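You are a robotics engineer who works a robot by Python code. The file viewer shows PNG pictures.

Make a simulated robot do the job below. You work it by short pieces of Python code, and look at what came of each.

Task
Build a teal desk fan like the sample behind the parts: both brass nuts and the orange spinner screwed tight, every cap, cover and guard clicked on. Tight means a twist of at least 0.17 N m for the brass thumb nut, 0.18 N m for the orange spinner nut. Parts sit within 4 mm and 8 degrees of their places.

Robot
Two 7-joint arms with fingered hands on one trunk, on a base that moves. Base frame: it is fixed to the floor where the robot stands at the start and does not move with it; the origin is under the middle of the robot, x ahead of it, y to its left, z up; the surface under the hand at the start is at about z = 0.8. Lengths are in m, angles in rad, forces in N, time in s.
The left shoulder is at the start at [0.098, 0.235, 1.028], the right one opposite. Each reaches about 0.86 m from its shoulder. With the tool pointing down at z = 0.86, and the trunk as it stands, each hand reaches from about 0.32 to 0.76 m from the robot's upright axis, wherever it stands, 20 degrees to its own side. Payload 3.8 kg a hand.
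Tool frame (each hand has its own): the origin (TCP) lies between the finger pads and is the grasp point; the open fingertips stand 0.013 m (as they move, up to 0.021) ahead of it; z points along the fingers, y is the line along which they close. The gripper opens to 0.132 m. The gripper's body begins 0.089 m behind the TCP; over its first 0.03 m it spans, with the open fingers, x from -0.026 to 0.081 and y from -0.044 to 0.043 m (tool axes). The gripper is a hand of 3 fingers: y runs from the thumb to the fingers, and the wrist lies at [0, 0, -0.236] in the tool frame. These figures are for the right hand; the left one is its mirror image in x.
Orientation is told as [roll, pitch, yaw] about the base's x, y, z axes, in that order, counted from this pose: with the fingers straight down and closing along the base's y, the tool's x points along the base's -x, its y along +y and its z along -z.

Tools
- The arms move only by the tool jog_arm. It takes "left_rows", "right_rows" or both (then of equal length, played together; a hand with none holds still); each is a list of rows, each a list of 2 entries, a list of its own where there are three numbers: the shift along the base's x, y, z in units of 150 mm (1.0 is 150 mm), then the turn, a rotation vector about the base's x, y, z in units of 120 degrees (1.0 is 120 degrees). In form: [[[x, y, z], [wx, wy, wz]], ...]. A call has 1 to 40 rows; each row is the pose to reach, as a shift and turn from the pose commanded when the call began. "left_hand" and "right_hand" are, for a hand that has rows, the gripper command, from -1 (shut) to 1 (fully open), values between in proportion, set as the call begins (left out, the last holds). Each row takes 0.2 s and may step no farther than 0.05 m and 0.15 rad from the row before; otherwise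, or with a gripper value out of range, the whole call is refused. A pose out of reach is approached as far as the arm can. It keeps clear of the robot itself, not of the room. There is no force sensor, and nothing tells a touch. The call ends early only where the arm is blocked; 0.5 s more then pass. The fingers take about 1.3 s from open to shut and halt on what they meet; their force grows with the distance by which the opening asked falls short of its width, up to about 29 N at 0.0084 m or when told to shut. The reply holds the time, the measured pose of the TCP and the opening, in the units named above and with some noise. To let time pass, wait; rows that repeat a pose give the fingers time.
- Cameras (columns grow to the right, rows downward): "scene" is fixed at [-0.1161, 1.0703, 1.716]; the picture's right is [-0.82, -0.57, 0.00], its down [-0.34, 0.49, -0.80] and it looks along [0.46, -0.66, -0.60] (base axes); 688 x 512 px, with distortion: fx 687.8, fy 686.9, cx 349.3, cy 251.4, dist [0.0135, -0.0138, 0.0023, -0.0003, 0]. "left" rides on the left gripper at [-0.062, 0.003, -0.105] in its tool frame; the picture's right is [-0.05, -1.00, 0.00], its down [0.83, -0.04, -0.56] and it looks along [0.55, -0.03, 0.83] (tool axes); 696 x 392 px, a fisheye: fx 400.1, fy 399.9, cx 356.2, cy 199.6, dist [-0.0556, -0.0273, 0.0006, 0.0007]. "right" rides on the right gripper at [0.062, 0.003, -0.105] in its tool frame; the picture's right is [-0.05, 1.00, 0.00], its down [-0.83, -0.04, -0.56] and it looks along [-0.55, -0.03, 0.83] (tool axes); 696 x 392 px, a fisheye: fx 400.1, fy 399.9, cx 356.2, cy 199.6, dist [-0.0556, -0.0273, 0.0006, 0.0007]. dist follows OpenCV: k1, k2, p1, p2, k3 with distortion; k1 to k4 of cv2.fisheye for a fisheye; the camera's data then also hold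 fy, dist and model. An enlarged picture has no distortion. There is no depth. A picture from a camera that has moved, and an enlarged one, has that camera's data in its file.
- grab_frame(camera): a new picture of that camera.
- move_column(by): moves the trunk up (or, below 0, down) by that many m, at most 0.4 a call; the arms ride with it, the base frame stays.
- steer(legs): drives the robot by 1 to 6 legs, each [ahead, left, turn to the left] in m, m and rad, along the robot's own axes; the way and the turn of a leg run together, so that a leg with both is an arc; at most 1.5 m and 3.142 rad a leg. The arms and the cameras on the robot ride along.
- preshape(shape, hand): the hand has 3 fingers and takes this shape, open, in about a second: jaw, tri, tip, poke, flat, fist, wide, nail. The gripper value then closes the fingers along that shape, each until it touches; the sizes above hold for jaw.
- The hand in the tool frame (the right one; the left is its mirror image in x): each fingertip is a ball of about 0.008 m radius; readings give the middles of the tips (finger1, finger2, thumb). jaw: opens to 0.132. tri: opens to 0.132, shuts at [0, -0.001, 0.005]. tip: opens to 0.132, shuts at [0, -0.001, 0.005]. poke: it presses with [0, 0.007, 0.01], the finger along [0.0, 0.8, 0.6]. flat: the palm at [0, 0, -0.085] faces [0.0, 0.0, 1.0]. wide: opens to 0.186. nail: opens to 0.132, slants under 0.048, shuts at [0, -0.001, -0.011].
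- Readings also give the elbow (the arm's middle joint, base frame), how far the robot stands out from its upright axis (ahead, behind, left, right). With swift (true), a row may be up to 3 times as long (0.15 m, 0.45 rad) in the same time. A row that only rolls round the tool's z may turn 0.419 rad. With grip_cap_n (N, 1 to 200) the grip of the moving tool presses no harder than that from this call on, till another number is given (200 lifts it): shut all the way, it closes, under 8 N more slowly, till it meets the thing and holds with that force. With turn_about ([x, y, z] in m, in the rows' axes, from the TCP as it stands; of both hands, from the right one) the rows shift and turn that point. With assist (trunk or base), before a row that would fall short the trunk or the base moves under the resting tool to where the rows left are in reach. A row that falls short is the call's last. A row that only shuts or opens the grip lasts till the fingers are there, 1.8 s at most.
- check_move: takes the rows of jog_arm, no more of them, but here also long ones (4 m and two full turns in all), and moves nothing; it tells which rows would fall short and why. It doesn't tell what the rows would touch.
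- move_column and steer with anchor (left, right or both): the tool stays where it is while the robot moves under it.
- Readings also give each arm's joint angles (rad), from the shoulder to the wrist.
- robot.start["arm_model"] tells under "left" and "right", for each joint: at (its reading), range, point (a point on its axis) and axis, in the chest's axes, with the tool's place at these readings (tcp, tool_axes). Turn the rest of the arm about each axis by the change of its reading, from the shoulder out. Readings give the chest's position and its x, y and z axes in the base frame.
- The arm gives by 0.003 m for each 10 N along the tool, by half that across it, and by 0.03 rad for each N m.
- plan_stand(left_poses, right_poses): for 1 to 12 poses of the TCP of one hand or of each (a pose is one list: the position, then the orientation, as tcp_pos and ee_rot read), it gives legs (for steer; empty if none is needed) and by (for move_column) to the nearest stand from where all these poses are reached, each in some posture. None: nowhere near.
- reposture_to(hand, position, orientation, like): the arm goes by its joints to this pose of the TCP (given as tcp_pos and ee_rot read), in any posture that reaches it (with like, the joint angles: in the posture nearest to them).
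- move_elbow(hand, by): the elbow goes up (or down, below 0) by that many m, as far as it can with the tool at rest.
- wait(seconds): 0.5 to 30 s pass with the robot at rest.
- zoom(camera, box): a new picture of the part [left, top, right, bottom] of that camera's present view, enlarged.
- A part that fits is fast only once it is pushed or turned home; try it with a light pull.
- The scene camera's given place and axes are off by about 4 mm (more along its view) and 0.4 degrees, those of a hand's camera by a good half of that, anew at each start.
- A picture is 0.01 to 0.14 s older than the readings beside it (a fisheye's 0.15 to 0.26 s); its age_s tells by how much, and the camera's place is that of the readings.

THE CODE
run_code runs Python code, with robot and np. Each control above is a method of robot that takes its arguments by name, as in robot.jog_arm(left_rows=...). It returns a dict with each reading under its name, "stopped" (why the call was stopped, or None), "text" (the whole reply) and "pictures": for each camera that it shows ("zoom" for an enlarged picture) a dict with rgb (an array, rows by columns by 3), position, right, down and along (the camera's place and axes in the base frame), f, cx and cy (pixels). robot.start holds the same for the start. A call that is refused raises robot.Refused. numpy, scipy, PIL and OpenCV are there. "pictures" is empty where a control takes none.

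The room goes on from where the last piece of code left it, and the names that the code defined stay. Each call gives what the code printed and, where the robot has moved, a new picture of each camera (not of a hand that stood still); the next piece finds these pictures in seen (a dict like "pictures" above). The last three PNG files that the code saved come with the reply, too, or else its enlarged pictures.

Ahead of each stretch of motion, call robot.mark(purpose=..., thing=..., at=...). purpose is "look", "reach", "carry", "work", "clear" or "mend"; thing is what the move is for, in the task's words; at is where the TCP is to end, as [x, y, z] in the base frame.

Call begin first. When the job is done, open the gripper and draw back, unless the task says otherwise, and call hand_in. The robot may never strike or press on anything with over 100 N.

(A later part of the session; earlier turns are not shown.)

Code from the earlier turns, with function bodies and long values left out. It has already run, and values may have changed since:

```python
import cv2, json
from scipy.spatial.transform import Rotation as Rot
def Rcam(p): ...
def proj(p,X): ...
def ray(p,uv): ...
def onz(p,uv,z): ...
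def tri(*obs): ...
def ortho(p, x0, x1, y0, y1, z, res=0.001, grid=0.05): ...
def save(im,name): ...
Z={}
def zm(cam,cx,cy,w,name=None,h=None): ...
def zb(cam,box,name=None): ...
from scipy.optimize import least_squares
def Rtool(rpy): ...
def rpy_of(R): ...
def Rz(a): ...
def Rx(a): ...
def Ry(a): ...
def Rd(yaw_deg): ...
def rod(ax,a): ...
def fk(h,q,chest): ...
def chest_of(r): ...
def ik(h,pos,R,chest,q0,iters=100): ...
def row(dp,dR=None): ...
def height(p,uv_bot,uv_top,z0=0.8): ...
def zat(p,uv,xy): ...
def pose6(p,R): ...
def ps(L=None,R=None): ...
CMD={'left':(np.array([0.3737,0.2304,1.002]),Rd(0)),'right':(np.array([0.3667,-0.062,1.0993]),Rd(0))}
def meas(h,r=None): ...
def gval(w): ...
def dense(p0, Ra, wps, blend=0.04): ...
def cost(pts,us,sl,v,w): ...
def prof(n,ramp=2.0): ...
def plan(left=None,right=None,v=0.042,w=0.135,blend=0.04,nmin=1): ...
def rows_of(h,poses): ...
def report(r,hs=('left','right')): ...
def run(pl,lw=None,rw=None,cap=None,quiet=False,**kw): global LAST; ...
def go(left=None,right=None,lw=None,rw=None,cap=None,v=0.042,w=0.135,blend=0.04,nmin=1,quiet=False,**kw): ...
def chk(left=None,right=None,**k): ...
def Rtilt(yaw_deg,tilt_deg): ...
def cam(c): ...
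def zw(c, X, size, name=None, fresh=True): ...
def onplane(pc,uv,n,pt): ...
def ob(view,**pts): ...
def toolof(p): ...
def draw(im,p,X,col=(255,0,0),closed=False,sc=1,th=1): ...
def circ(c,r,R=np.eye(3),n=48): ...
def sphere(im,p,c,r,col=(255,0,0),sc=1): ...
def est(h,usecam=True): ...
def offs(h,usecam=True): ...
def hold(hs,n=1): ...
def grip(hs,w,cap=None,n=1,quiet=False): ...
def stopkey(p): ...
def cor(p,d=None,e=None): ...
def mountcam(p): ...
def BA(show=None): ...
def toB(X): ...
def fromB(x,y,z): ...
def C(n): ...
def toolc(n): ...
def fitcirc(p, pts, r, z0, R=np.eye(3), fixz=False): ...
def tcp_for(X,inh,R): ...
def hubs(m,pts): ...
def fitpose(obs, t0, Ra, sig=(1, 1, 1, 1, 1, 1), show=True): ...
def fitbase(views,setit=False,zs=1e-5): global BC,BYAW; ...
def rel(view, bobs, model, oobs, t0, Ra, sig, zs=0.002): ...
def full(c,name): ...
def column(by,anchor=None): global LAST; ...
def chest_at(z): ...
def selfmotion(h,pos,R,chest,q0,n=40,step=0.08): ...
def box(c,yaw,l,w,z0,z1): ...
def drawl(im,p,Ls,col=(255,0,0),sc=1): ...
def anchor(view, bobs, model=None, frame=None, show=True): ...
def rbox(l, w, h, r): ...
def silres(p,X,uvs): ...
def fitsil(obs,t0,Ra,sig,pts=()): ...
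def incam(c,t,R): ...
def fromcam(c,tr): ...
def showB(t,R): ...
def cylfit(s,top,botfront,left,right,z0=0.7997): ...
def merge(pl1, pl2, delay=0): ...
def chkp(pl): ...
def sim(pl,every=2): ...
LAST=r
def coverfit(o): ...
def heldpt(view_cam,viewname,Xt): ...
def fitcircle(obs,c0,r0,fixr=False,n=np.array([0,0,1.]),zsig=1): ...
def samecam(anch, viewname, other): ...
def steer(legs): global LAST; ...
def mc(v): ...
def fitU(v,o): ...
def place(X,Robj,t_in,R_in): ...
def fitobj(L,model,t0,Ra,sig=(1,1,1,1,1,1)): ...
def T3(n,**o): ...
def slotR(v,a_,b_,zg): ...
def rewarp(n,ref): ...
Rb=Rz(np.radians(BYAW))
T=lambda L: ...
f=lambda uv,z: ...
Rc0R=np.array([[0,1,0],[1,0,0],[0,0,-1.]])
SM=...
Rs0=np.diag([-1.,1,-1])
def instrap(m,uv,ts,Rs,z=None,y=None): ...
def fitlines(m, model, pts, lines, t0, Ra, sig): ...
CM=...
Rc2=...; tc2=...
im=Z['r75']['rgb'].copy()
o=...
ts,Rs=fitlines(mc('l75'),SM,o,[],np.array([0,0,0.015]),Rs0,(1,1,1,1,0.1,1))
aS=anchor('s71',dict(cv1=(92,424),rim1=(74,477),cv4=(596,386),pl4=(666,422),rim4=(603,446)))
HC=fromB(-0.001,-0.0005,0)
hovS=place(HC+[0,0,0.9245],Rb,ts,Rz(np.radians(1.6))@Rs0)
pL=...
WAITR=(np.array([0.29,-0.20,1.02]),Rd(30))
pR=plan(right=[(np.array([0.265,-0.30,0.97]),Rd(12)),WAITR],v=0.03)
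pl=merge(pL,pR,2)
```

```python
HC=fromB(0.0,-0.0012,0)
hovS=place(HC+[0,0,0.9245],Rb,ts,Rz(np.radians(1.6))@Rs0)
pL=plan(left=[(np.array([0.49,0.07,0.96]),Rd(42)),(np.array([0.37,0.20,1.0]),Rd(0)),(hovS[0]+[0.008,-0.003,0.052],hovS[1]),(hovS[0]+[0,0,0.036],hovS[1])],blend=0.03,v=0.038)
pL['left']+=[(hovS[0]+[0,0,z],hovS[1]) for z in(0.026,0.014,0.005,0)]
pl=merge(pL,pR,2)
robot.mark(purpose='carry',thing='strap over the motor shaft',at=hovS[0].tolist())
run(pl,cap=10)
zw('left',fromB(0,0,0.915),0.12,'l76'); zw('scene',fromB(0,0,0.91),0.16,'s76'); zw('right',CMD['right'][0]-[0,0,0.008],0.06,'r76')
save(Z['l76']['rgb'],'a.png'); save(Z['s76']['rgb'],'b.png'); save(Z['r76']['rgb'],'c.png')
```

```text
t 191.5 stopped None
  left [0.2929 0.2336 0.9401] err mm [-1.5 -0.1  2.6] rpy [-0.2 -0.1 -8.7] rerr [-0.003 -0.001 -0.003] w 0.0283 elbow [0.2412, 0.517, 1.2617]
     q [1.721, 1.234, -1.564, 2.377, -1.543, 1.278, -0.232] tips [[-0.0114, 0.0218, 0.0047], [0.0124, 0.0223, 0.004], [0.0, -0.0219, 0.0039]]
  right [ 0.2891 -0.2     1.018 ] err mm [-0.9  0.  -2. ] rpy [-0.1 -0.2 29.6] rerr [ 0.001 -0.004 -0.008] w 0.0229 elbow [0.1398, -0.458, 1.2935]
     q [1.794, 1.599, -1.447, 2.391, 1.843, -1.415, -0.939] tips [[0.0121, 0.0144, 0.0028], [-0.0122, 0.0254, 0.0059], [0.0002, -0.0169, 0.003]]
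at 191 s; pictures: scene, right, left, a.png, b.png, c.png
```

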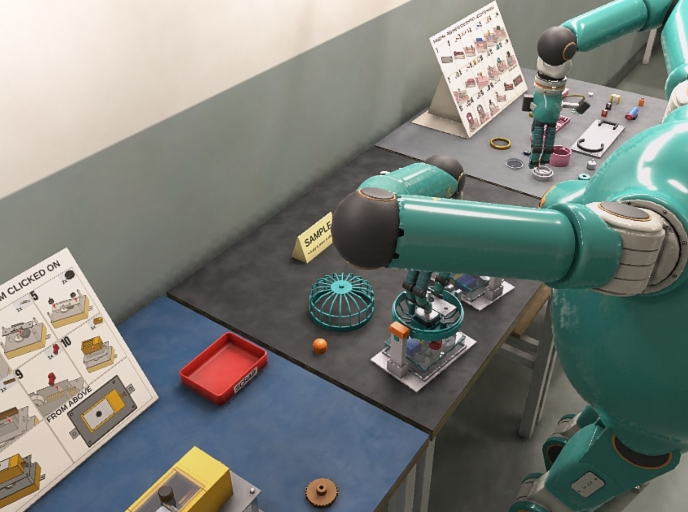

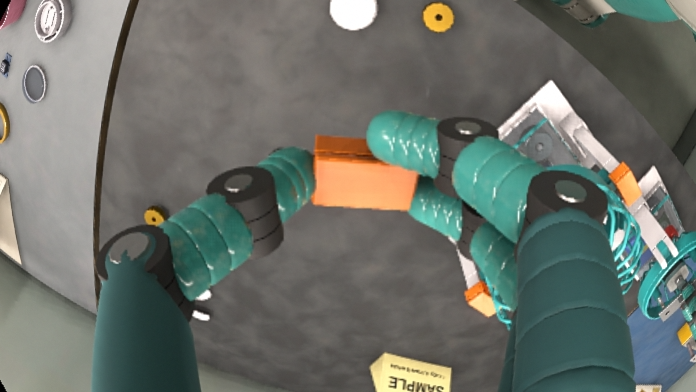

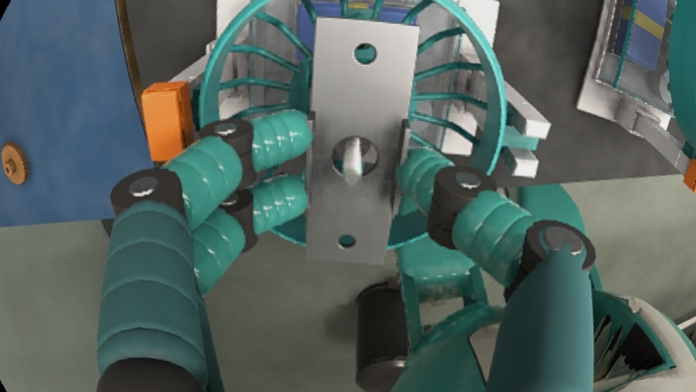

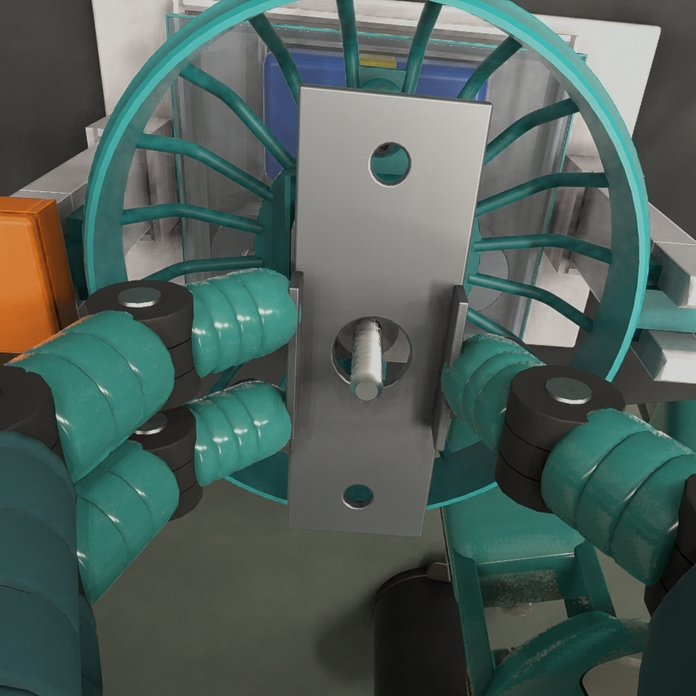

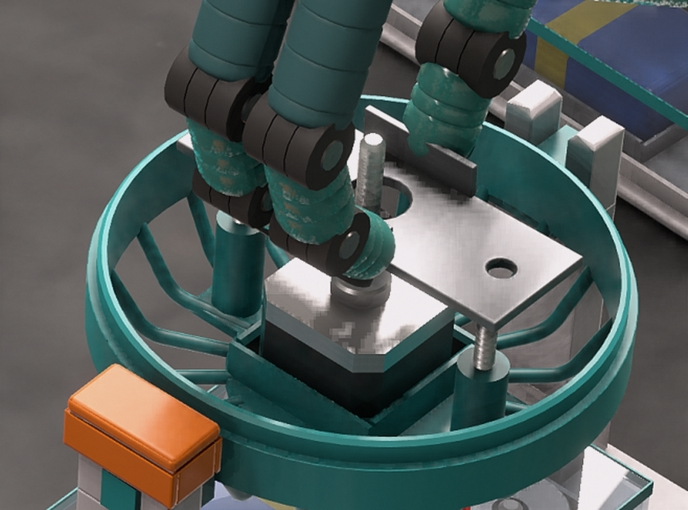

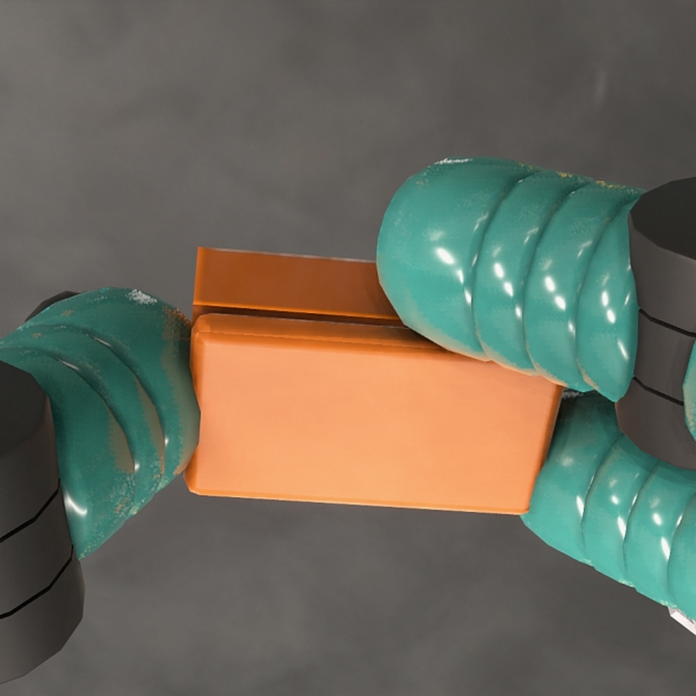

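```python
def joint(views,parts,camsig=None,show=True):
    # parts: {name:(model,t0,R0,sig)}; views: [(cam, [(part,key,uv)], [(part,centre,r,uv)])]
    names=list(parts); nv=len(views)
    def unpack(x):
        P={}
        for i,n in enumerate(names):
            mo,t0,Ra,sg=parts[n]; P[n]=(t0+x[6*i:6*i+3],Rot.from_rotvec(x[6*i+3:6*i+6]).as_matrix()@Ra)
        cs=[]
        for j,(p,_,_) in enumerate(views):
            y=x[6*len(names)+6*j:][:6]; c=parts[names[0]][1].copy(); c[2]=0.9
            dR=Rot.from_rotvec(y[3:]).as_matrix(); q=dict(p); q['position']=c+dR@(p['position']-c)+y[:3]; q['right'],q['down'],q['along']=Rcam(p)@dR.T; cs.append(q)
        return P,cs
    sig=np.concatenate([parts[n][3] for n in names]+[([.002,.002,.001,.003,.003,.004] if v[0]['cam']!='scene' else [.004,.004,.001,.001,.001,.003]) for v in views])
    def f(x):
        P,cs=unpack(x); out=[]
        for q,(_,pts,cir) in zip(cs,views):
            for n,k,uv in pts: out+=list(proj(q,P[n][0]+P[n][1]@np.array(parts[n][0][k] if isinstance(k,str) else k))[0]-uv)
            for n,ce,r,uv in cir:
                cw=P[n][0]+P[n][1]@np.array(ce); out.append((np.linalg.norm(onplane(q,uv,P[n][1][:,2],cw)-cw)-r)*q['f']/np.linalg.norm(cw-q['position']))
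        return np.r_[np.array(out)/1.3,x/sig]
    s=least_squares(f,np.zeros(len(sig)),x_scale=0.001); P,cs=unpack(s.x)
    if show:
        print('res',np.round(s.fun[:-len(sig)]*1.3).astype(int).tolist())
        for n in names: print(n,end=' '); showB(*P[n])
        a=P[names[0]]
        for n in names[1:]: print(n,'in',names[0],np.round(a[1].T@(P[n][0]-a[0])*1000,1),np.round(Rot.from_matrix(a[1].T@P[n][1]).as_euler('xyz',degrees=True),1))
    return P,cs
# head frame: origin on the axis at the motor top
HM=dict(tip=(0,0,0.0462),bA=(-0.0362,0,0),bB=(0.0362,0,0),sA=(-0.0362,0,0.015),sB=(0.0362,0,0.015),
        ma=(-0.018,-0.013,0),mb=(-0.013,-0.018,0),mc=(0.013,-0.018,0),md=(0.018,-0.013,0),me=(0.018,0.013,0),mf=(0.013,0.018,0),mg=(-0.013,0.018,0),mh=(-0.018,0.013,0))
LIP=((0,0,0.009),0.0593)
vL=(C('l76'),[('strap',k,uv) for k,uv in dict(c1=(301,86),c2=(492,103),c3=(290,527),c4=(420,536),hp=(390,163),h0=(371,353),hm=(357,496),g2=(466,298)).items()]+[('head','tip',(367,394))],
    [('head',*LIP,uv) for uv in[(87,245),(132,98),(213,10),(530,15),(612,110),(646,250),(613,380),(460,498),(260,493)]])
vS=(C('s76'),[('strap',k,uv) for k,uv in dict(hm=(501,267),c4=(584,257),c3=(496,321),c1=(178,143)).items()]+[('head',k,uv) for k,uv in dict(tip=(372,139),bA=(483,366),mg=(356,356),mh=(384,356),ma=(454,313),mf=(266,301)).items()],
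    [('head',*LIP,uv) for uv in[(100,265),(135,185),(400,97),(570,170),(629,280),(560,400),(400,443),(260,422)]])
P,cs=joint([vL,vS],dict(head=(HM,HC+[0,0,0.8985],Rb,[.003,.003,.0005,.01,.02,.02]),strap=(SM,HC+[0,0,0.927],Rb,[.003,.003,.002,.02,.02,.03])))
```

```text
res [-4, -6, 2, -5, -3, 4, 1, 3, 0, -3, 0, 1, 1, 3, 4, 3, -4, 0, 2, 2, 7, 8, 3, -2, 2, 1, 6, 3, 4, 2, 2, 2, 5, -1, 0, 1, 1, -1, 3, -3, 0, 0, 1, 5, -10, 2, 0, 6, -5, 4, 3, 4, 7, 1, 0]
head in base mm [  1.3  -1.2 899.7] rpy [-1.1 -0.  -1.8]
strap in base mm [ -0.5  -1.9 926. ] rpy [ 0.1  1.6 -0.1]
strap in head [-1.8 -1.3 26.3] [1.2 1.7 1.8]
at 191 s; pictures: none, as the robot has not moved
```

```python
def ov(name,c,items,fn,sc=2,crop=None):
    im=cv2.resize(Z[name]['rgb'],None,fx=sc,fy=sc,interpolation=cv2.INTER_CUBIC)
    for (t,R),Ls,col in items: drawl(im,c,[[t+R@np.array(v) for v in L] for L in Ls],col,sc=sc)
    if crop: im=im[crop[1]*sc:crop[3]*sc,crop[0]*sc:crop[2]*sc]
    save(im,fn)
strapL=box(np.zeros(3),0,0.094,0.0314,0.002,0.002)[:1]+[circ([x,0,0.002],r) for x,r in((0,0.008),(0.0362,0.0035),(-0.0362,0.0035))]
headL=[circ(*LIP),circ([0,0,0.0462],0.002),circ([0,0,0.021],0.0068)]+[circ([x,0,z],r) for x in(-0.0362,0.0362) for z,r in((0,0.006),(0.015,0.0017))]+[[HM[k] for k in('ma','mb','mc','md','me','mf','mg','mh','ma')]]
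ov('l76',cs[0],[(P['head'],headL,(255,0,0)),(P['strap'],strapL,(255,255,0))],'a.png',crop=(50,0,696,560))
ov('s76',cs[1],[(P['head'],headL,(255,0,0)),(P['strap'],strapL,(255,255,0))],'b.png')
```

```text
at 191 s; pictures: a.png, b.png
```

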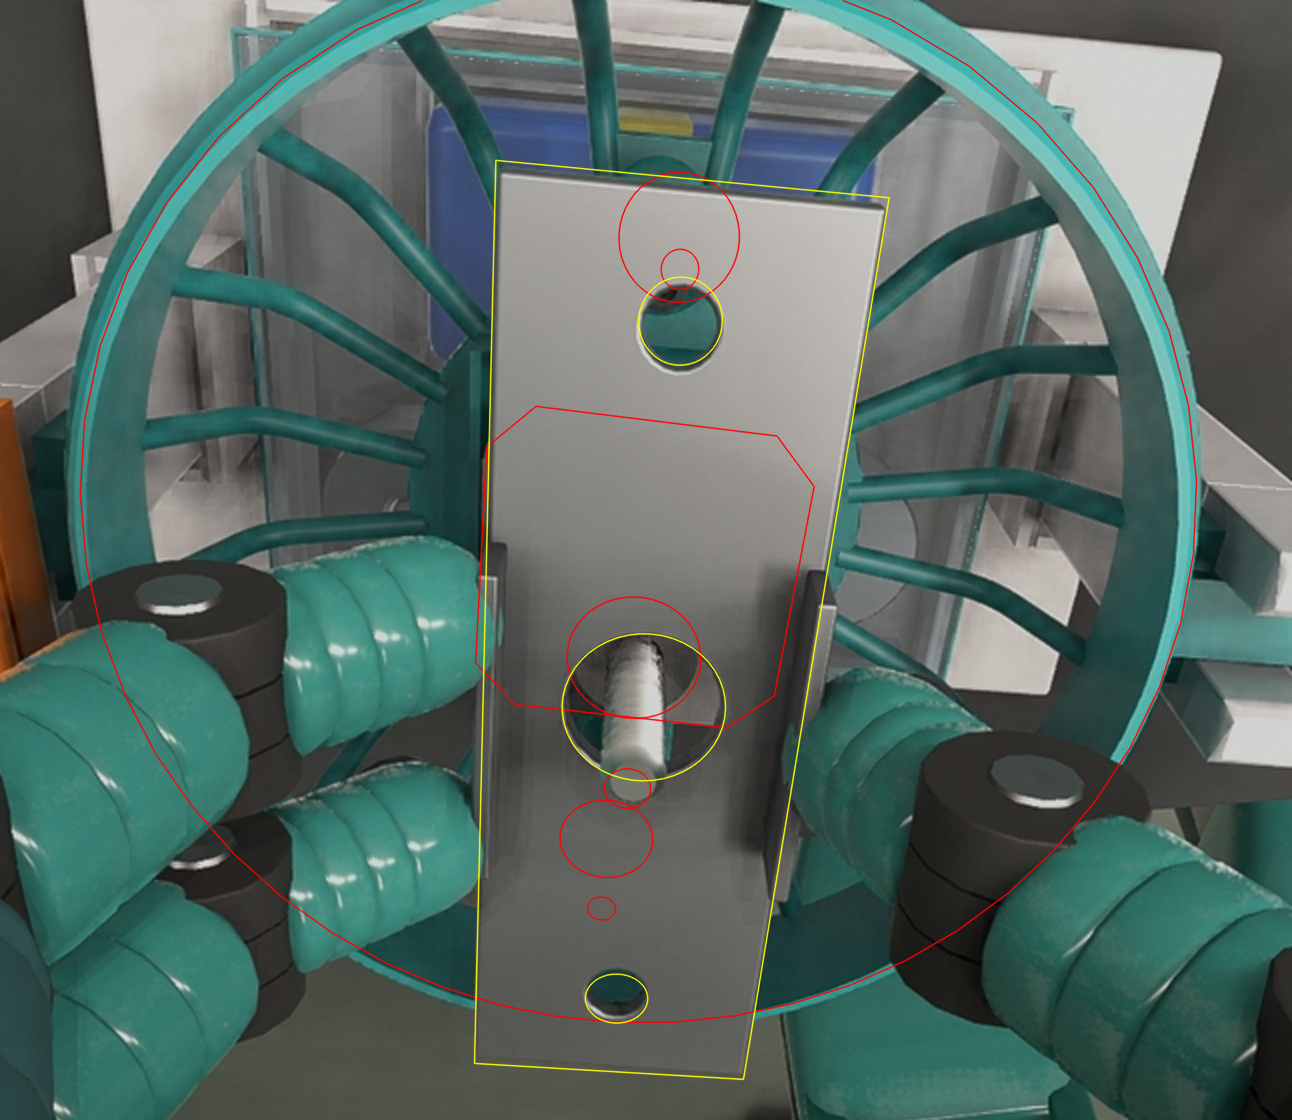

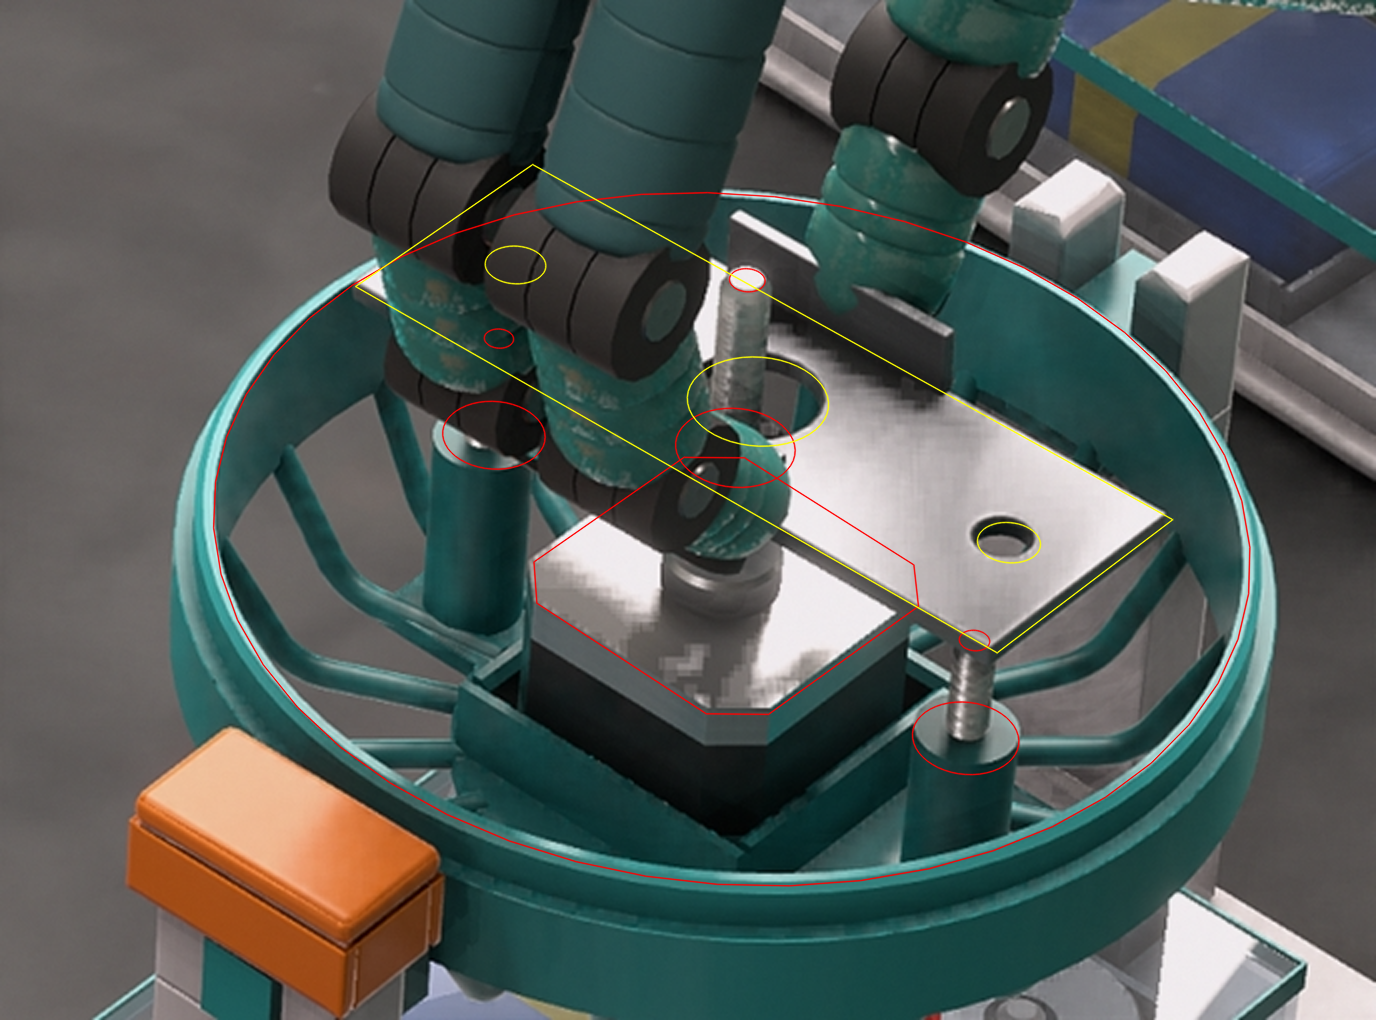

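```python
LIP=((0,0,0.009),0.060)
vL=(C('l76'),[('strap',k,uv) for k,uv in dict(c1=(300,87),c2=(492,104),c3=(290,527),c4=(420,536),hp=(390,163),h0=(371,353),hm=(357,496),g2=(466,301)).items()]+[('motor','tip',(366,394))],
    [('head',*LIP,uv) for uv in[(87,245),(132,98),(213,10),(530,15),(612,110),(646,250),(613,380),(460,498),(260,493)]])
vS=(C('s76'),[('strap',k,uv) for k,uv in dict(hm=(501,267),c4=(584,258),c3=(496,322),c1=(178,143)).items()]+[('motor',k,uv) for k,uv in dict(tip=(373,139),mg=(353,354),mh=(384,355),mf=(266,301)).items()]+[('head','bA',(483,366)),('head','bB',(241,221))],
    [('head',*LIP,uv) for uv in[(101,265),(135,185),(400,97),(570,170),(629,280),(560,400),(400,441),(260,420)]])
P,cs=joint([vL,vS],dict(head=(HM,HC+[0,0,0.8985],Rb,[.003,.003,.0005,.01,.02,.02]),motor=(HM,HC+[0,0,0.8985],Rb,[.003,.003,.0005,.005,.005,.04]),strap=(SM,HC+[0,0,0.927],Rb,[.003,.003,.002,.02,.02,.03])))
```

```text
res [-2, -5, 1, -3, -3, 2, 1, 2, -1, -1, 0, 1, 1, 2, 3, 0, -1, -1, 1, 0, 6, 7, 2, -2, 2, 0, 4, 3, 3, 1, 1, 2, 3, 0, -1, 1, -1, 0, 1, 0, 0, 1, 0, 2, -1, 2, -1, 3, -7, 3, 1, 3, 7, 0, -2]
head in base mm [  1.1  -1.5 898.8] rpy [-0.8  0.3  0. ]
motor in base mm [  1.3  -1.1 898.9] rpy [ 0.1 -0.1 -0.6]
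strap in base mm [ -0.8  -2.3 925.2] rpy [-0.2  1.5 -0.2]
motor in head [0.2 0.4 0.1] [ 0.9 -0.4 -0.6]
strap in head [-2.  -1.2 26.4] [ 0.6  1.2 -0.2]
at 191 s; pictures: none, as the robot has not moved
```

```python
p,R=CMD['left']; p2=p+Rb@[0.0021,0.001,0]; R2=Rz(np.radians(0.2))@R
robot.mark(purpose='carry',thing='strap onto the studs',at=(p2-[0,0,0.027]).tolist())
run({'left':[(p2-[0,0,z],R2) for z in(0.001,0.003,0.007,0.0105)]})
zw('left',fromB(0,0,0.91),0.12,'l77'); zw('scene',fromB(0,0,0.91),0.16,'s77')
save(Z['l77']['rgb'],'a.png'); save(Z['s77']['rgb'],'b.png')
```

```text
t 192.8 stopped None
  left [0.297  0.2341 0.9297] err mm [ 0.3 -0.2  2.7] rpy [-0.1 -0.2 -8.6] rerr [-0.003 -0.004 -0.005] w 0.0287 elbow [0.2394, 0.5163, 1.2555]
     q [1.7, 1.222, -1.573, 2.361, -1.571, 1.269, -0.236] tips [[-0.0114, 0.0218, 0.0047], [0.0124, 0.0223, 0.004], [0.0, -0.0219, 0.0039]]
at 193 s; pictures: scene, left, a.png, b.png
```

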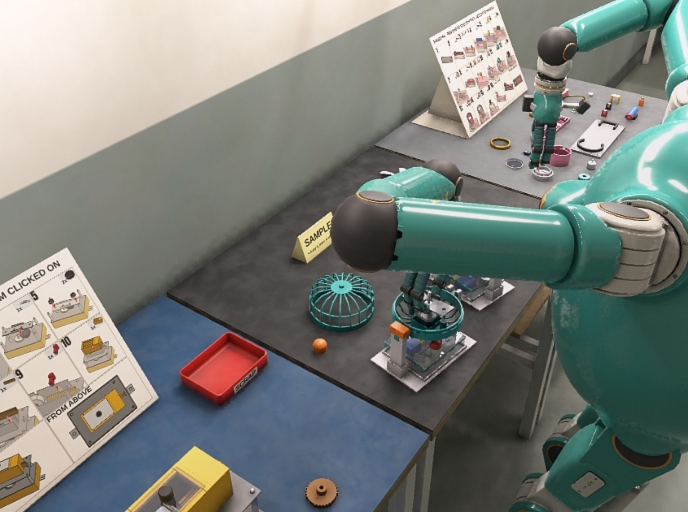

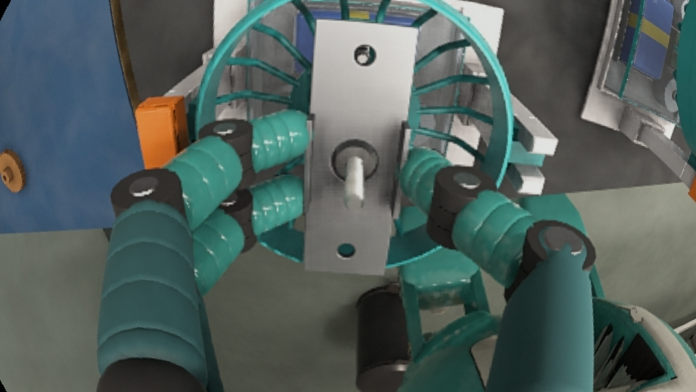

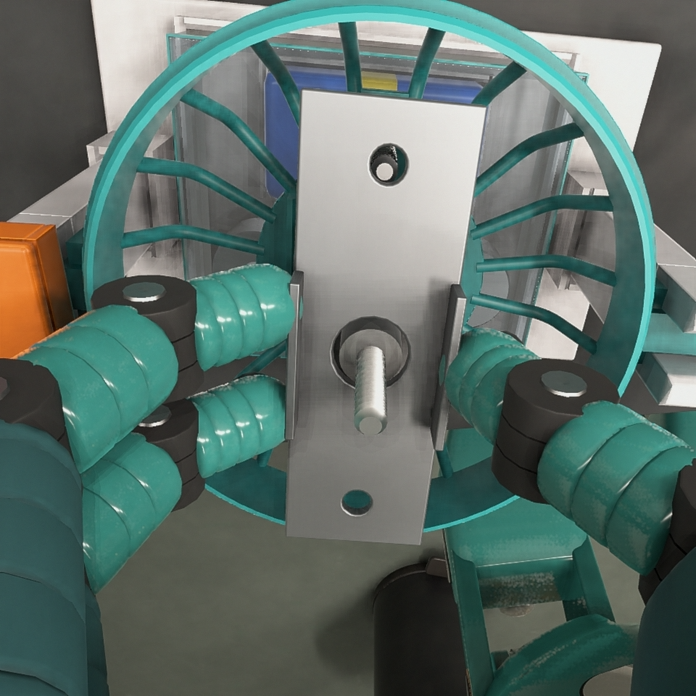

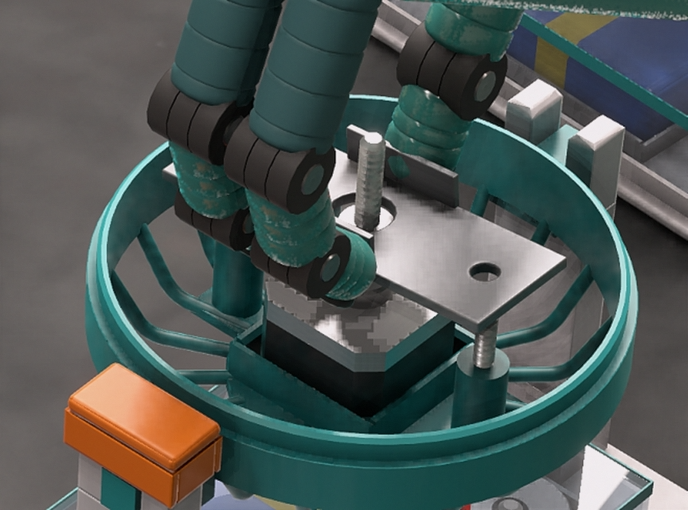

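```python
vL=(C('l77'),[('strap',k,uv) for k,uv in dict(c1=(302,89),c2=(486,106),c3=(287,536),c4=(420,544),hp=(389,163),h0=(370,353),hm=(356,502),g2=(465,298)).items()]+[('motor','tip',(370,425)),('head','sB',(385,171))],
    [('head',*LIP,uv) for uv in[(88,255),(135,112),(250,15),(520,27),(615,125),(653,260),(620,395),(470,520),(255,512)]])
vS=(C('s77'),[('strap',k,uv) for k,uv in dict(hm=(485,271),c4=(567,261),c3=(478,324),c1=(163,172)).items()]+[('motor',k,uv) for k,uv in dict(tip=(373,138),mg=(353,354),mh=(384,355),mf=(266,301)).items()]+[('head','bA',(483,366))],
    [('head',*LIP,uv) for uv in[(101,265),(135,185),(400,97),(570,170),(629,280),(560,400),(400,441),(260,420)]])
P,cs=joint([vL,vS],dict(head=(HM,P['head'][0],Rb,[.001,.001,.0005,.01,.01,.01]),motor=(HM,P['motor'][0],Rb,[.001,.001,.0005,.005,.005,.04]),strap=(SM,HC+[0,0,0.918],Rb,[.003,.003,.004,.05,.1,.03])))
ts2,Rs2=fitlines(mc('l77'),SM,{k:uv for n,k,uv in vL[1] if n=='strap'},[],np.array([0,0,0.013]),Rs0,(1,1,1,1,1,1))
```

```text
res [-2, -5, 2, -4, -3, 3, 0, 3, -1, -1, 0, 2, 0, 3, 2, -2, 0, 0, 1, -6, -2, 3, 9, 11, 4, -2, -3, 3, 2, 2, 4, 2, 0, 3, 3, 2, -1, 0, 0, 0, 1, 0, -1, 0, 0, 1, -1, 3, -8, 1, 1, 2, 6, 0, -1]
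head in base mm [  0.8  -1.5 899.2] rpy [-0.8  0.  -0.3]
motor in base mm [  1.5  -1.4 898.7] rpy [ 0.  -0.  -0.1]
strap in base mm [  2.   -1.4 919.2] rpy [ 0.1  6.6 -0.5]
motor in head [ 0.7  0.1 -0.5] [ 0.8 -0.   0.3]
strap in head [ 1.2 -0.2 20.1] [ 0.9  6.6 -0. ]
 fit [0.0003 0.0007 0.0111] rot [0.1 6.2 1.9] res [0, -1, 0, 0, -1, -1, 0, 0, -1, 2, 1, 1, 1, 0, 0, -1]
at 193 s; pictures: none, as the robot has not moved
```

```python
p,R=CMD['left']; p2=p+Rb@[-0.0018,0.0003,0]
robot.mark(purpose='carry',thing='strap onto the studs',at=(p2-[0,0,0.02]).tolist())
run({'left':[(p2-[0,0,z],R) for z in(0.0,0.0005,0.003,0.007,0.011)]})
zw('left',fromB(0,0,0.905),0.12,'l78'); zw('scene',fromB(0,0,0.91),0.16,'s78')
save(Z['l78']['rgb'],'a.png'); save(Z['s78']['rgb'],'b.png')
```

```text
t 194.3 stopped None
  left [0.2941 0.2348 0.9176] err mm [-0.9 -0.1  1.6] rpy [-0.1  0.1 -8.4] rerr [-0.001  0.002 -0.001] w 0.0248 elbow [0.2436, 0.5146, 1.2439]
     q [1.672, 1.213, -1.588, 2.368, -1.614, 1.255, -0.218] tips [[-0.0113, 0.0196, 0.0055], [0.011, 0.019, 0.0032], [0.0, -0.0176, 0.0029]]
at 195 s; pictures: scene, left, a.png, b.png
```

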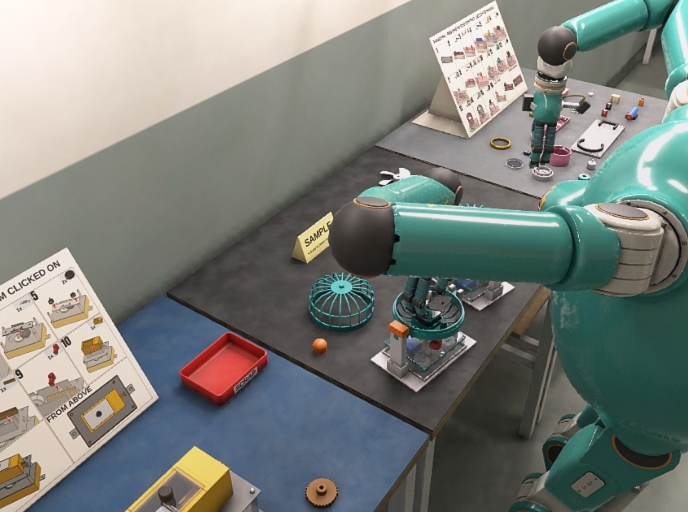

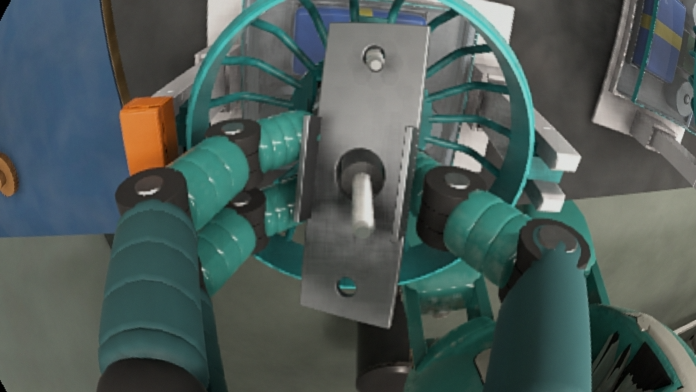

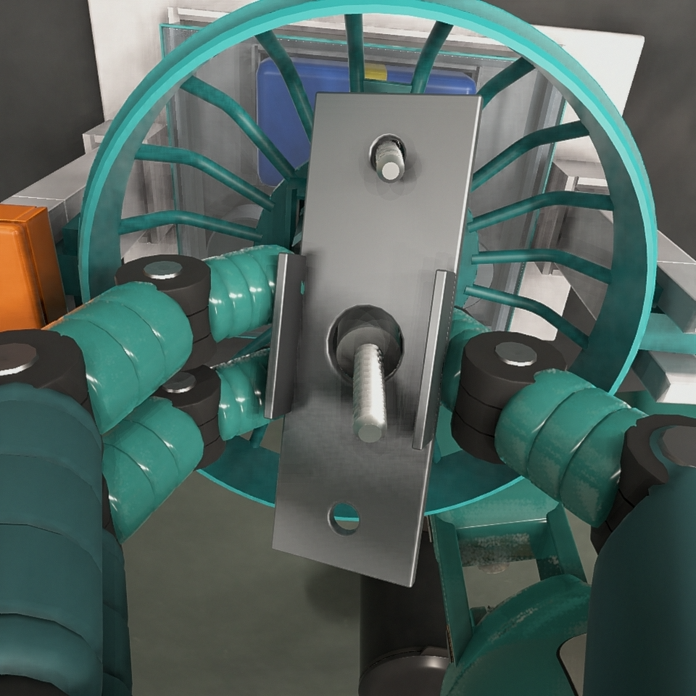

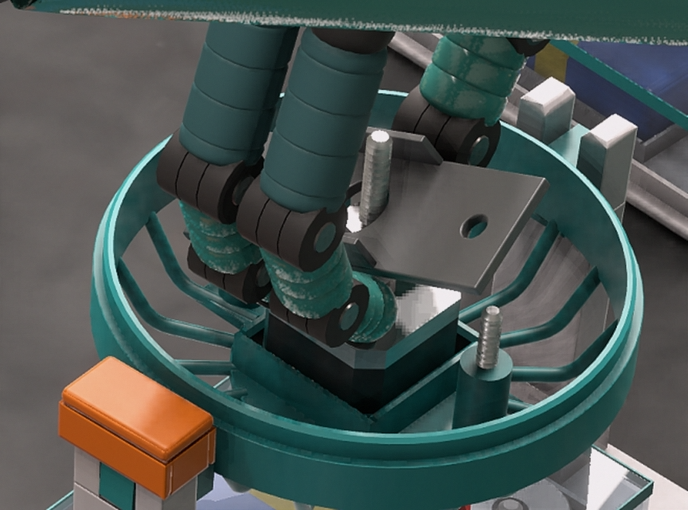

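```python
oS_=dict(c1=(317,93),c2=(481,95),c3=(272,547),c4=(414,586),hp=(388,154),hm=(343,518),g1=(279,253),g2=(446,270),g3=(263,417),g4=(423,449))
vL=(C('l78'),[('strap',k,uv) for k,uv in oS_.items()]+[('motor','tip',(369,431)),('head','sB',(390,172))],
    [('head',*LIP,uv) for uv in[(83,255),(132,110),(250,12),(520,24),(617,125),(654,260),(620,395),(470,513),(255,505)]])
vS=(C('s78'),[('strap',k,uv) for k,uv in dict(hm=(474,227),c4=(545,178),c3=(476,289)).items()]+[('motor',k,uv) for k,uv in dict(tip=(380,135),mg=(355,349),mh=(386,349)).items()]+[('head','bA',(487,362)),('head','sA',(492,310))],
    [('head',*LIP,uv) for uv in[(103,255),(135,180),(400,92),(570,160),(632,275),(560,395),(400,437),(260,416)]])
P,cs=joint([vL,vS],dict(head=(HM,P['head'][0],Rb,[.003,.003,.0005,.02,.02,.02]),motor=(HM,P['motor'][0],Rb,[.003,.003,.0005,.02,.02,.04]),strap=(SM,HC+[0,0,0.922],Rb@Ry(0.3),[.005,.005,.005,.5,.5,.2])))
ts3,Rs3=fitlines(mc('l78'),SM,oS_,[],np.array([0,0,0.0]),Rs0,(1,1,1,1,1,1))
for X in LAST['left_fingertips']: print(np.round(Rs3.T@(np.array(X)-ts3)*1000,1))
```

```text
res [0, -1, -1, -2, 0, 4, -2, 4, 0, -1, 2, 2, 2, -2, 0, -3, 3, 0, -1, 0, 1, 1, 0, -7, -2, 1, 6, 9, 2, -3, 0, 3, 0, 1, 2, 1, 3, -1, 0, -2, -1, 0, 1, 0, 1, 1, -1, 0, 2, 5, -2, -1, -1, 0, 4, 0, -1]
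head in base mm [ -0.6  -2.1 899.9] rpy [-1.5  0.4 -1.6]
motor in base mm [  1.3  -2.9 898.5] rpy [-0.5 -1.3 -0.7]
strap in base mm [  1.8  -2.3 918.9] rpy [-22.9  25.1  -2. ]
motor in head [ 1.9 -0.7 -1.3] [ 1.  -1.7  0.9]
strap in head [ 2.3 -0.6 19.1] [-21.3  24.7   0.3]
 fit [-0.003  -0.0014 -0.0044] rot [20.7 24.1 -0.6] res [-1, -1, -1, 0, 0, 1, -3, 0, -1, 0, 1, 0, 2, -1, 1, 0, 3, 1, -1, 0]
[10.2 22.3  2.1]
[-11.1  22.9  -5. ]
[  1.2 -12.4 -13. ]
at 195 s; pictures: none, as the robot has not moved
```

```python
robot.mark(purpose='mend',thing='strap: let it settle on the shaft',at=CMD['left'][0].tolist())
grip(['left'],0.05,cap=10,n=3)
zw('left',fromB(0,0,0.905),0.12,'l79'); zw('scene',fromB(0,0,0.91),0.16,'s79')
save(Z['l79']['rgb'],'a.png'); save(Z['s79']['rgb'],'b.png')
```

```text
t 196.2 stopped None
  left [0.2942 0.2348 0.9176] err mm [-0.8 -0.1  1.6] rpy [-0.1  0.  -8.5] rerr [-0.001  0.    -0.003] w 0.0498 elbow [0.2436, 0.5146, 1.2439]
     q [1.67, 1.215, -1.588, 2.367, -1.614, 1.255, -0.222] tips [[-0.0116, 0.0328, 0.0062], [0.0128, 0.0324, 0.0047], [0.0002, -0.0336, 0.0043]]
at 196 s; pictures: scene, left, a.png, b.png
```

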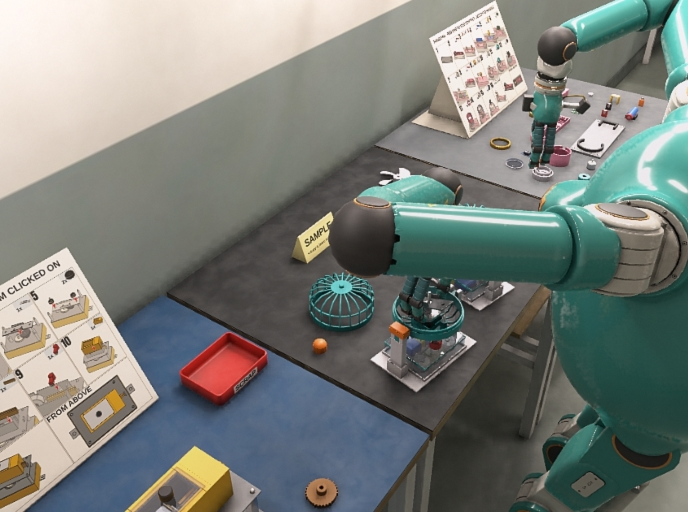

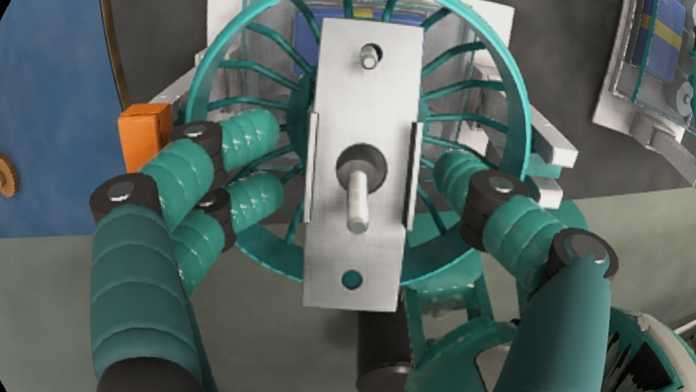

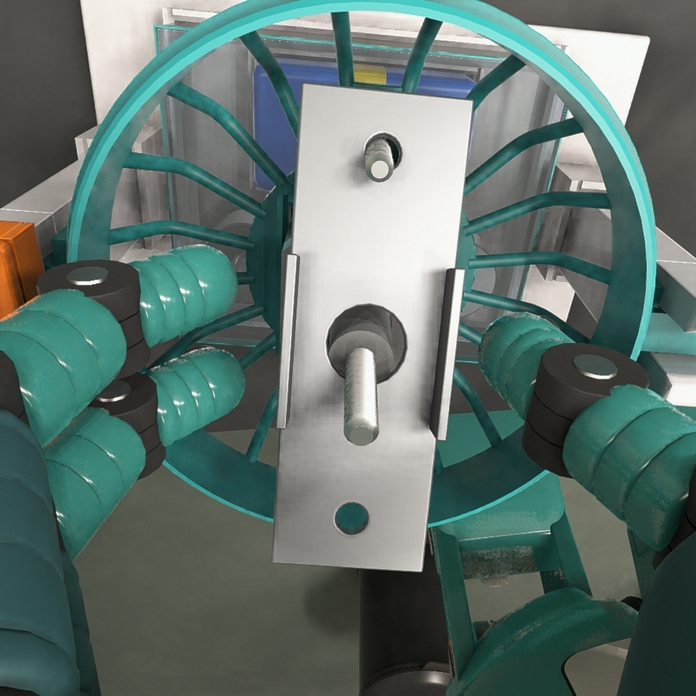

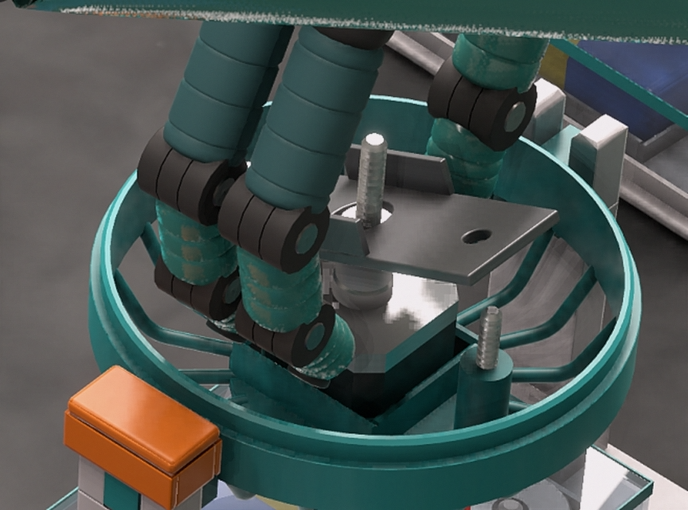

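```python
oS_=dict(c1=(303,85),c2=(472,99),c3=(273,561),c4=(423,570),hp=(383,152),h0=(367,344),hm=(351,518),g1=(287,254),g2=(465,270),g3=(277,427),g4=(446,439))
vL=(C('l79'),[('strap',k,uv) for k,uv in oS_.items()]+[('motor','tip',(362,434)),('head','sB',(379,170))],
    [('head',*LIP,uv) for uv in[(73,255),(125,107),(240,12),(520,22),(617,125),(654,260),(620,398),(470,520),(255,515)]])
vS=(C('s79'),[('strap',k,uv) for k,uv in dict(hm=(476,237),c4=(558,210),c3=(468,281)).items()]+[('motor',k,uv) for k,uv in dict(tip=(375,140),mg=(355,356),mh=(386,356)).items()]+[('head','bA',(487,363)),('head','sA',(492,311))],
    [('head',*LIP,uv) for uv in[(103,260),(135,183),(400,97),(570,165),(633,280),(560,400),(400,442),(260,421)]])
P,cs=joint([vL,vS],dict(head=(HM,P['head'][0],Rb,[.003,.003,.0005,.02,.02,.02]),motor=(HM,P['motor'][0],Rb,[.003,.003,.0005,.02,.02,.04]),strap=(SM,HC+[0,0,0.918],Rb@Ry(0.38),[.005,.005,.005,.5,.5,.2])))
ts3,Rs3=fitlines(mc('l79'),SM,oS_,[],np.array([0,0,0.0]),Rs0,(1,1,1,1,1,1))
eL=est('left'); Xs=eL[0]+eL[1]@ts3; Rw=eL[1]@Rs3; showB(Xs,Rw); print(eL[0]-CMD['left'][0])
```

```text
res [1, -2, 1, 0, 0, 2, 0, 4, 0, 0, 0, 0, 1, 1, 1, -3, -2, -4, 0, -1, -1, 0, 1, 1, 0, -6, -1, 2, 6, 9, 2, -3, -1, 3, 0, 3, 3, 0, 2, 2, -1, -1, 0, 0, 1, 0, 0, 2, 1, 1, 4, 3, -3, -1, 0, 3, 6, 1, -1]
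head in base mm [ -0.3  -2.  900.2] rpy [-1.3  0.5  0.1]
motor in base mm [  1.1  -2.3 898.8] rpy [-0.7 -0.4  0.3]
strap in base mm [  1.8  -2.5 916.5] rpy [-1.4 24.9 -0.6]
motor in head [ 1.4 -0.2 -1.4] [ 0.6 -0.9  0.2]
strap in head [ 1.9 -0.9 16.3] [ 0.  24.4 -0. ]
 fit [-0.0028 -0.0013 -0.0006] rot [ 0.1 23.4  1.7] res [0, -2, 0, 0, 1, 0, -1, 1, 0, 1, 0, 1, 1, 0, 1, 0, -2, -2, 1, 1, -2, 1]
in base mm [  1.9  -2.6 917.9] rpy [-0.6 23.4 -0.3]
[-0.0009 -0.0002  0.0013]
at 196 s; pictures: none, as the robot has not moved
```

```python
Rw=Rb@Rz(np.radians(-0.4))@Ry(np.radians(24.0)); Xs=fromB(1.9e-3,-2.6e-3,0.9173)
gs=place(Xs,Rw,np.array([0,0.0007,0.0115]),Rz(np.radians(0.5))@Rs0); gs=(gs[0]+[0.0008,0,-0.001],gs[1]); print(gs[0])
chk(left=[gs])
robot.mark(purpose='mend',thing='strap: grip its flanges anew',at=gs[0].tolist())
go(left=[gs],nmin=4,w=0.12)
zw('left',fromB(0,0,0.915),0.12,'l80'); zw('scene',fromB(0,0,0.91),0.16,'s80')
save(Z['l80']['rgb'],'a.png'); save(Z['s80']['rgb'],'b.png')
```

```text
[0.3019 0.2314 0.9268]
6 rows: every row is in reach
left fingertips at the last pose, as now bent (base frame): [[0.316, 0.262, 0.917], [0.294, 0.265, 0.928], [0.294, 0.198, 0.924]]
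t 197.9 stopped None
  left [0.302  0.2314 0.9264] err mm [ 0.1  0.  -0.4] rpy [  0.3  23.8 -10.1] rerr [ 0.001 -0.003 -0.003] w 0.0498 elbow [0.2799, 0.4741, 1.2335]
     q [1.674, 1.038, -1.588, 1.962, -1.168, 1.475, -0.569] tips [[-0.0116, 0.0328, 0.0062], [0.0121, 0.0331, 0.0049], [0.0002, -0.0336, 0.0043]]
at 198 s; pictures: scene, left, a.png, b.png
```

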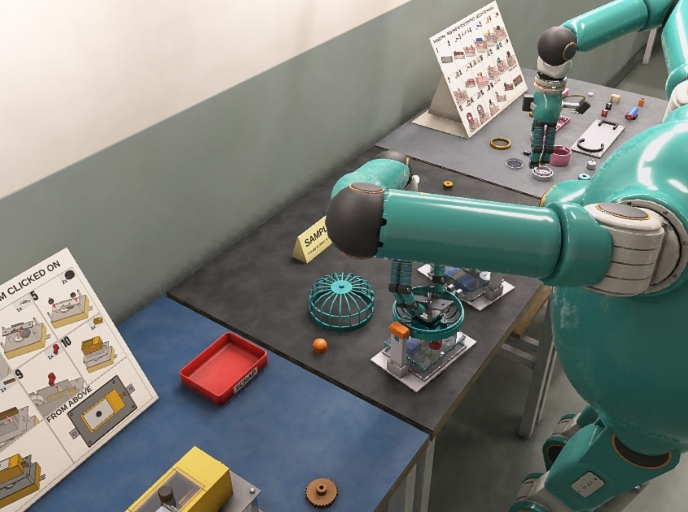

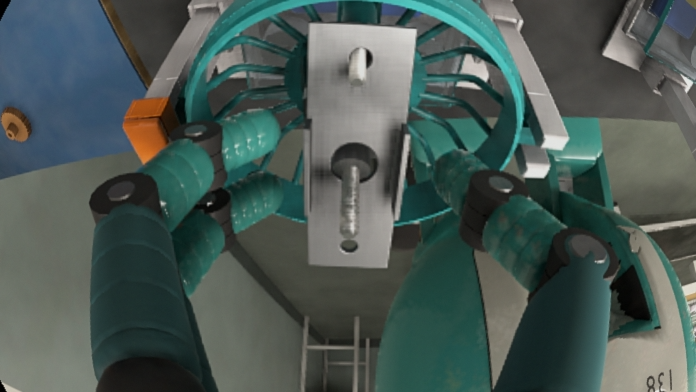

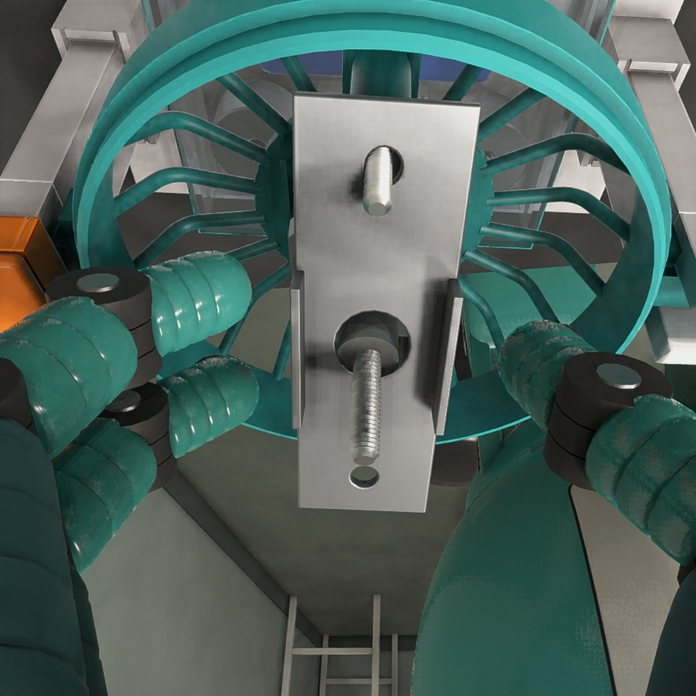

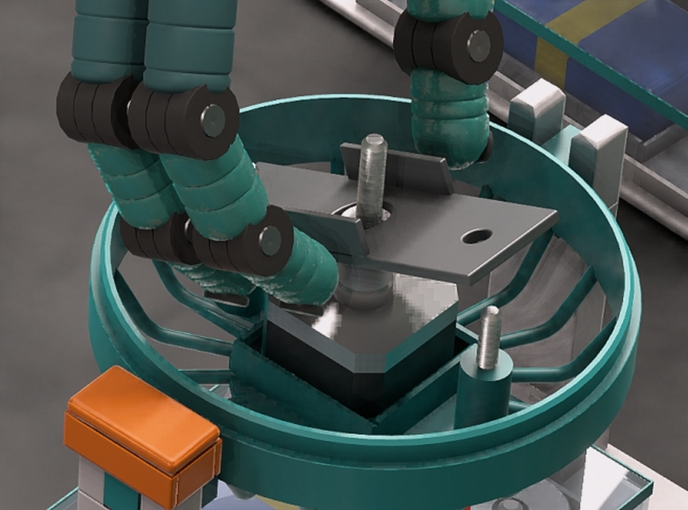

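```python
oS_=dict(c1=(293,95),c2=(479,106),c3=(298,507),c4=(426,512),hp=(383,164),h0=(371,343),hm=(363,477),g1=(290,289),g2=(463,298),g3=(292,428),g4=(445,435))
ts3,Rs3=fitlines(mc('l80'),SM,oS_,[],np.array([0,0,0.011]),Rs0,(1,1,1,1,1,1))
grip(['left'],0.0,cap=14,n=3)
zw('left',fromB(0,0,0.915),0.12,'l81'); zw('scene',fromB(0,0,0.91),0.16,'s81')
save(Z['l81']['rgb'],'a.png'); save(Z['s81']['rgb'],'b.png')
```

```text
fit [0.     0.0009 0.0093] rot [-0.5 -0.8  0. ] res [-1, -1, 1, -1, 1, 0, -1, 0, 0, 2, 1, 3, 1, 0, 0, -1, -1, -1, 1, 0, -3, -1]
t 199.6 stopped None
  left [0.3012 0.2326 0.9266] err mm [-0.7  1.2 -0.2] rpy [  0.2  23.9 -10. ] rerr [-0.    -0.002 -0.   ] w 0.0287 elbow [0.2792, 0.4741, 1.2369]
     q [1.672, 1.038, -1.588, 1.962, -1.169, 1.473, -0.569] tips [[-0.0122, 0.0224, 0.0055], [0.0114, 0.022, 0.0053], [-0.0003, -0.0227, 0.0037]]
at 200 s; pictures: scene, left, a.png, b.png
```

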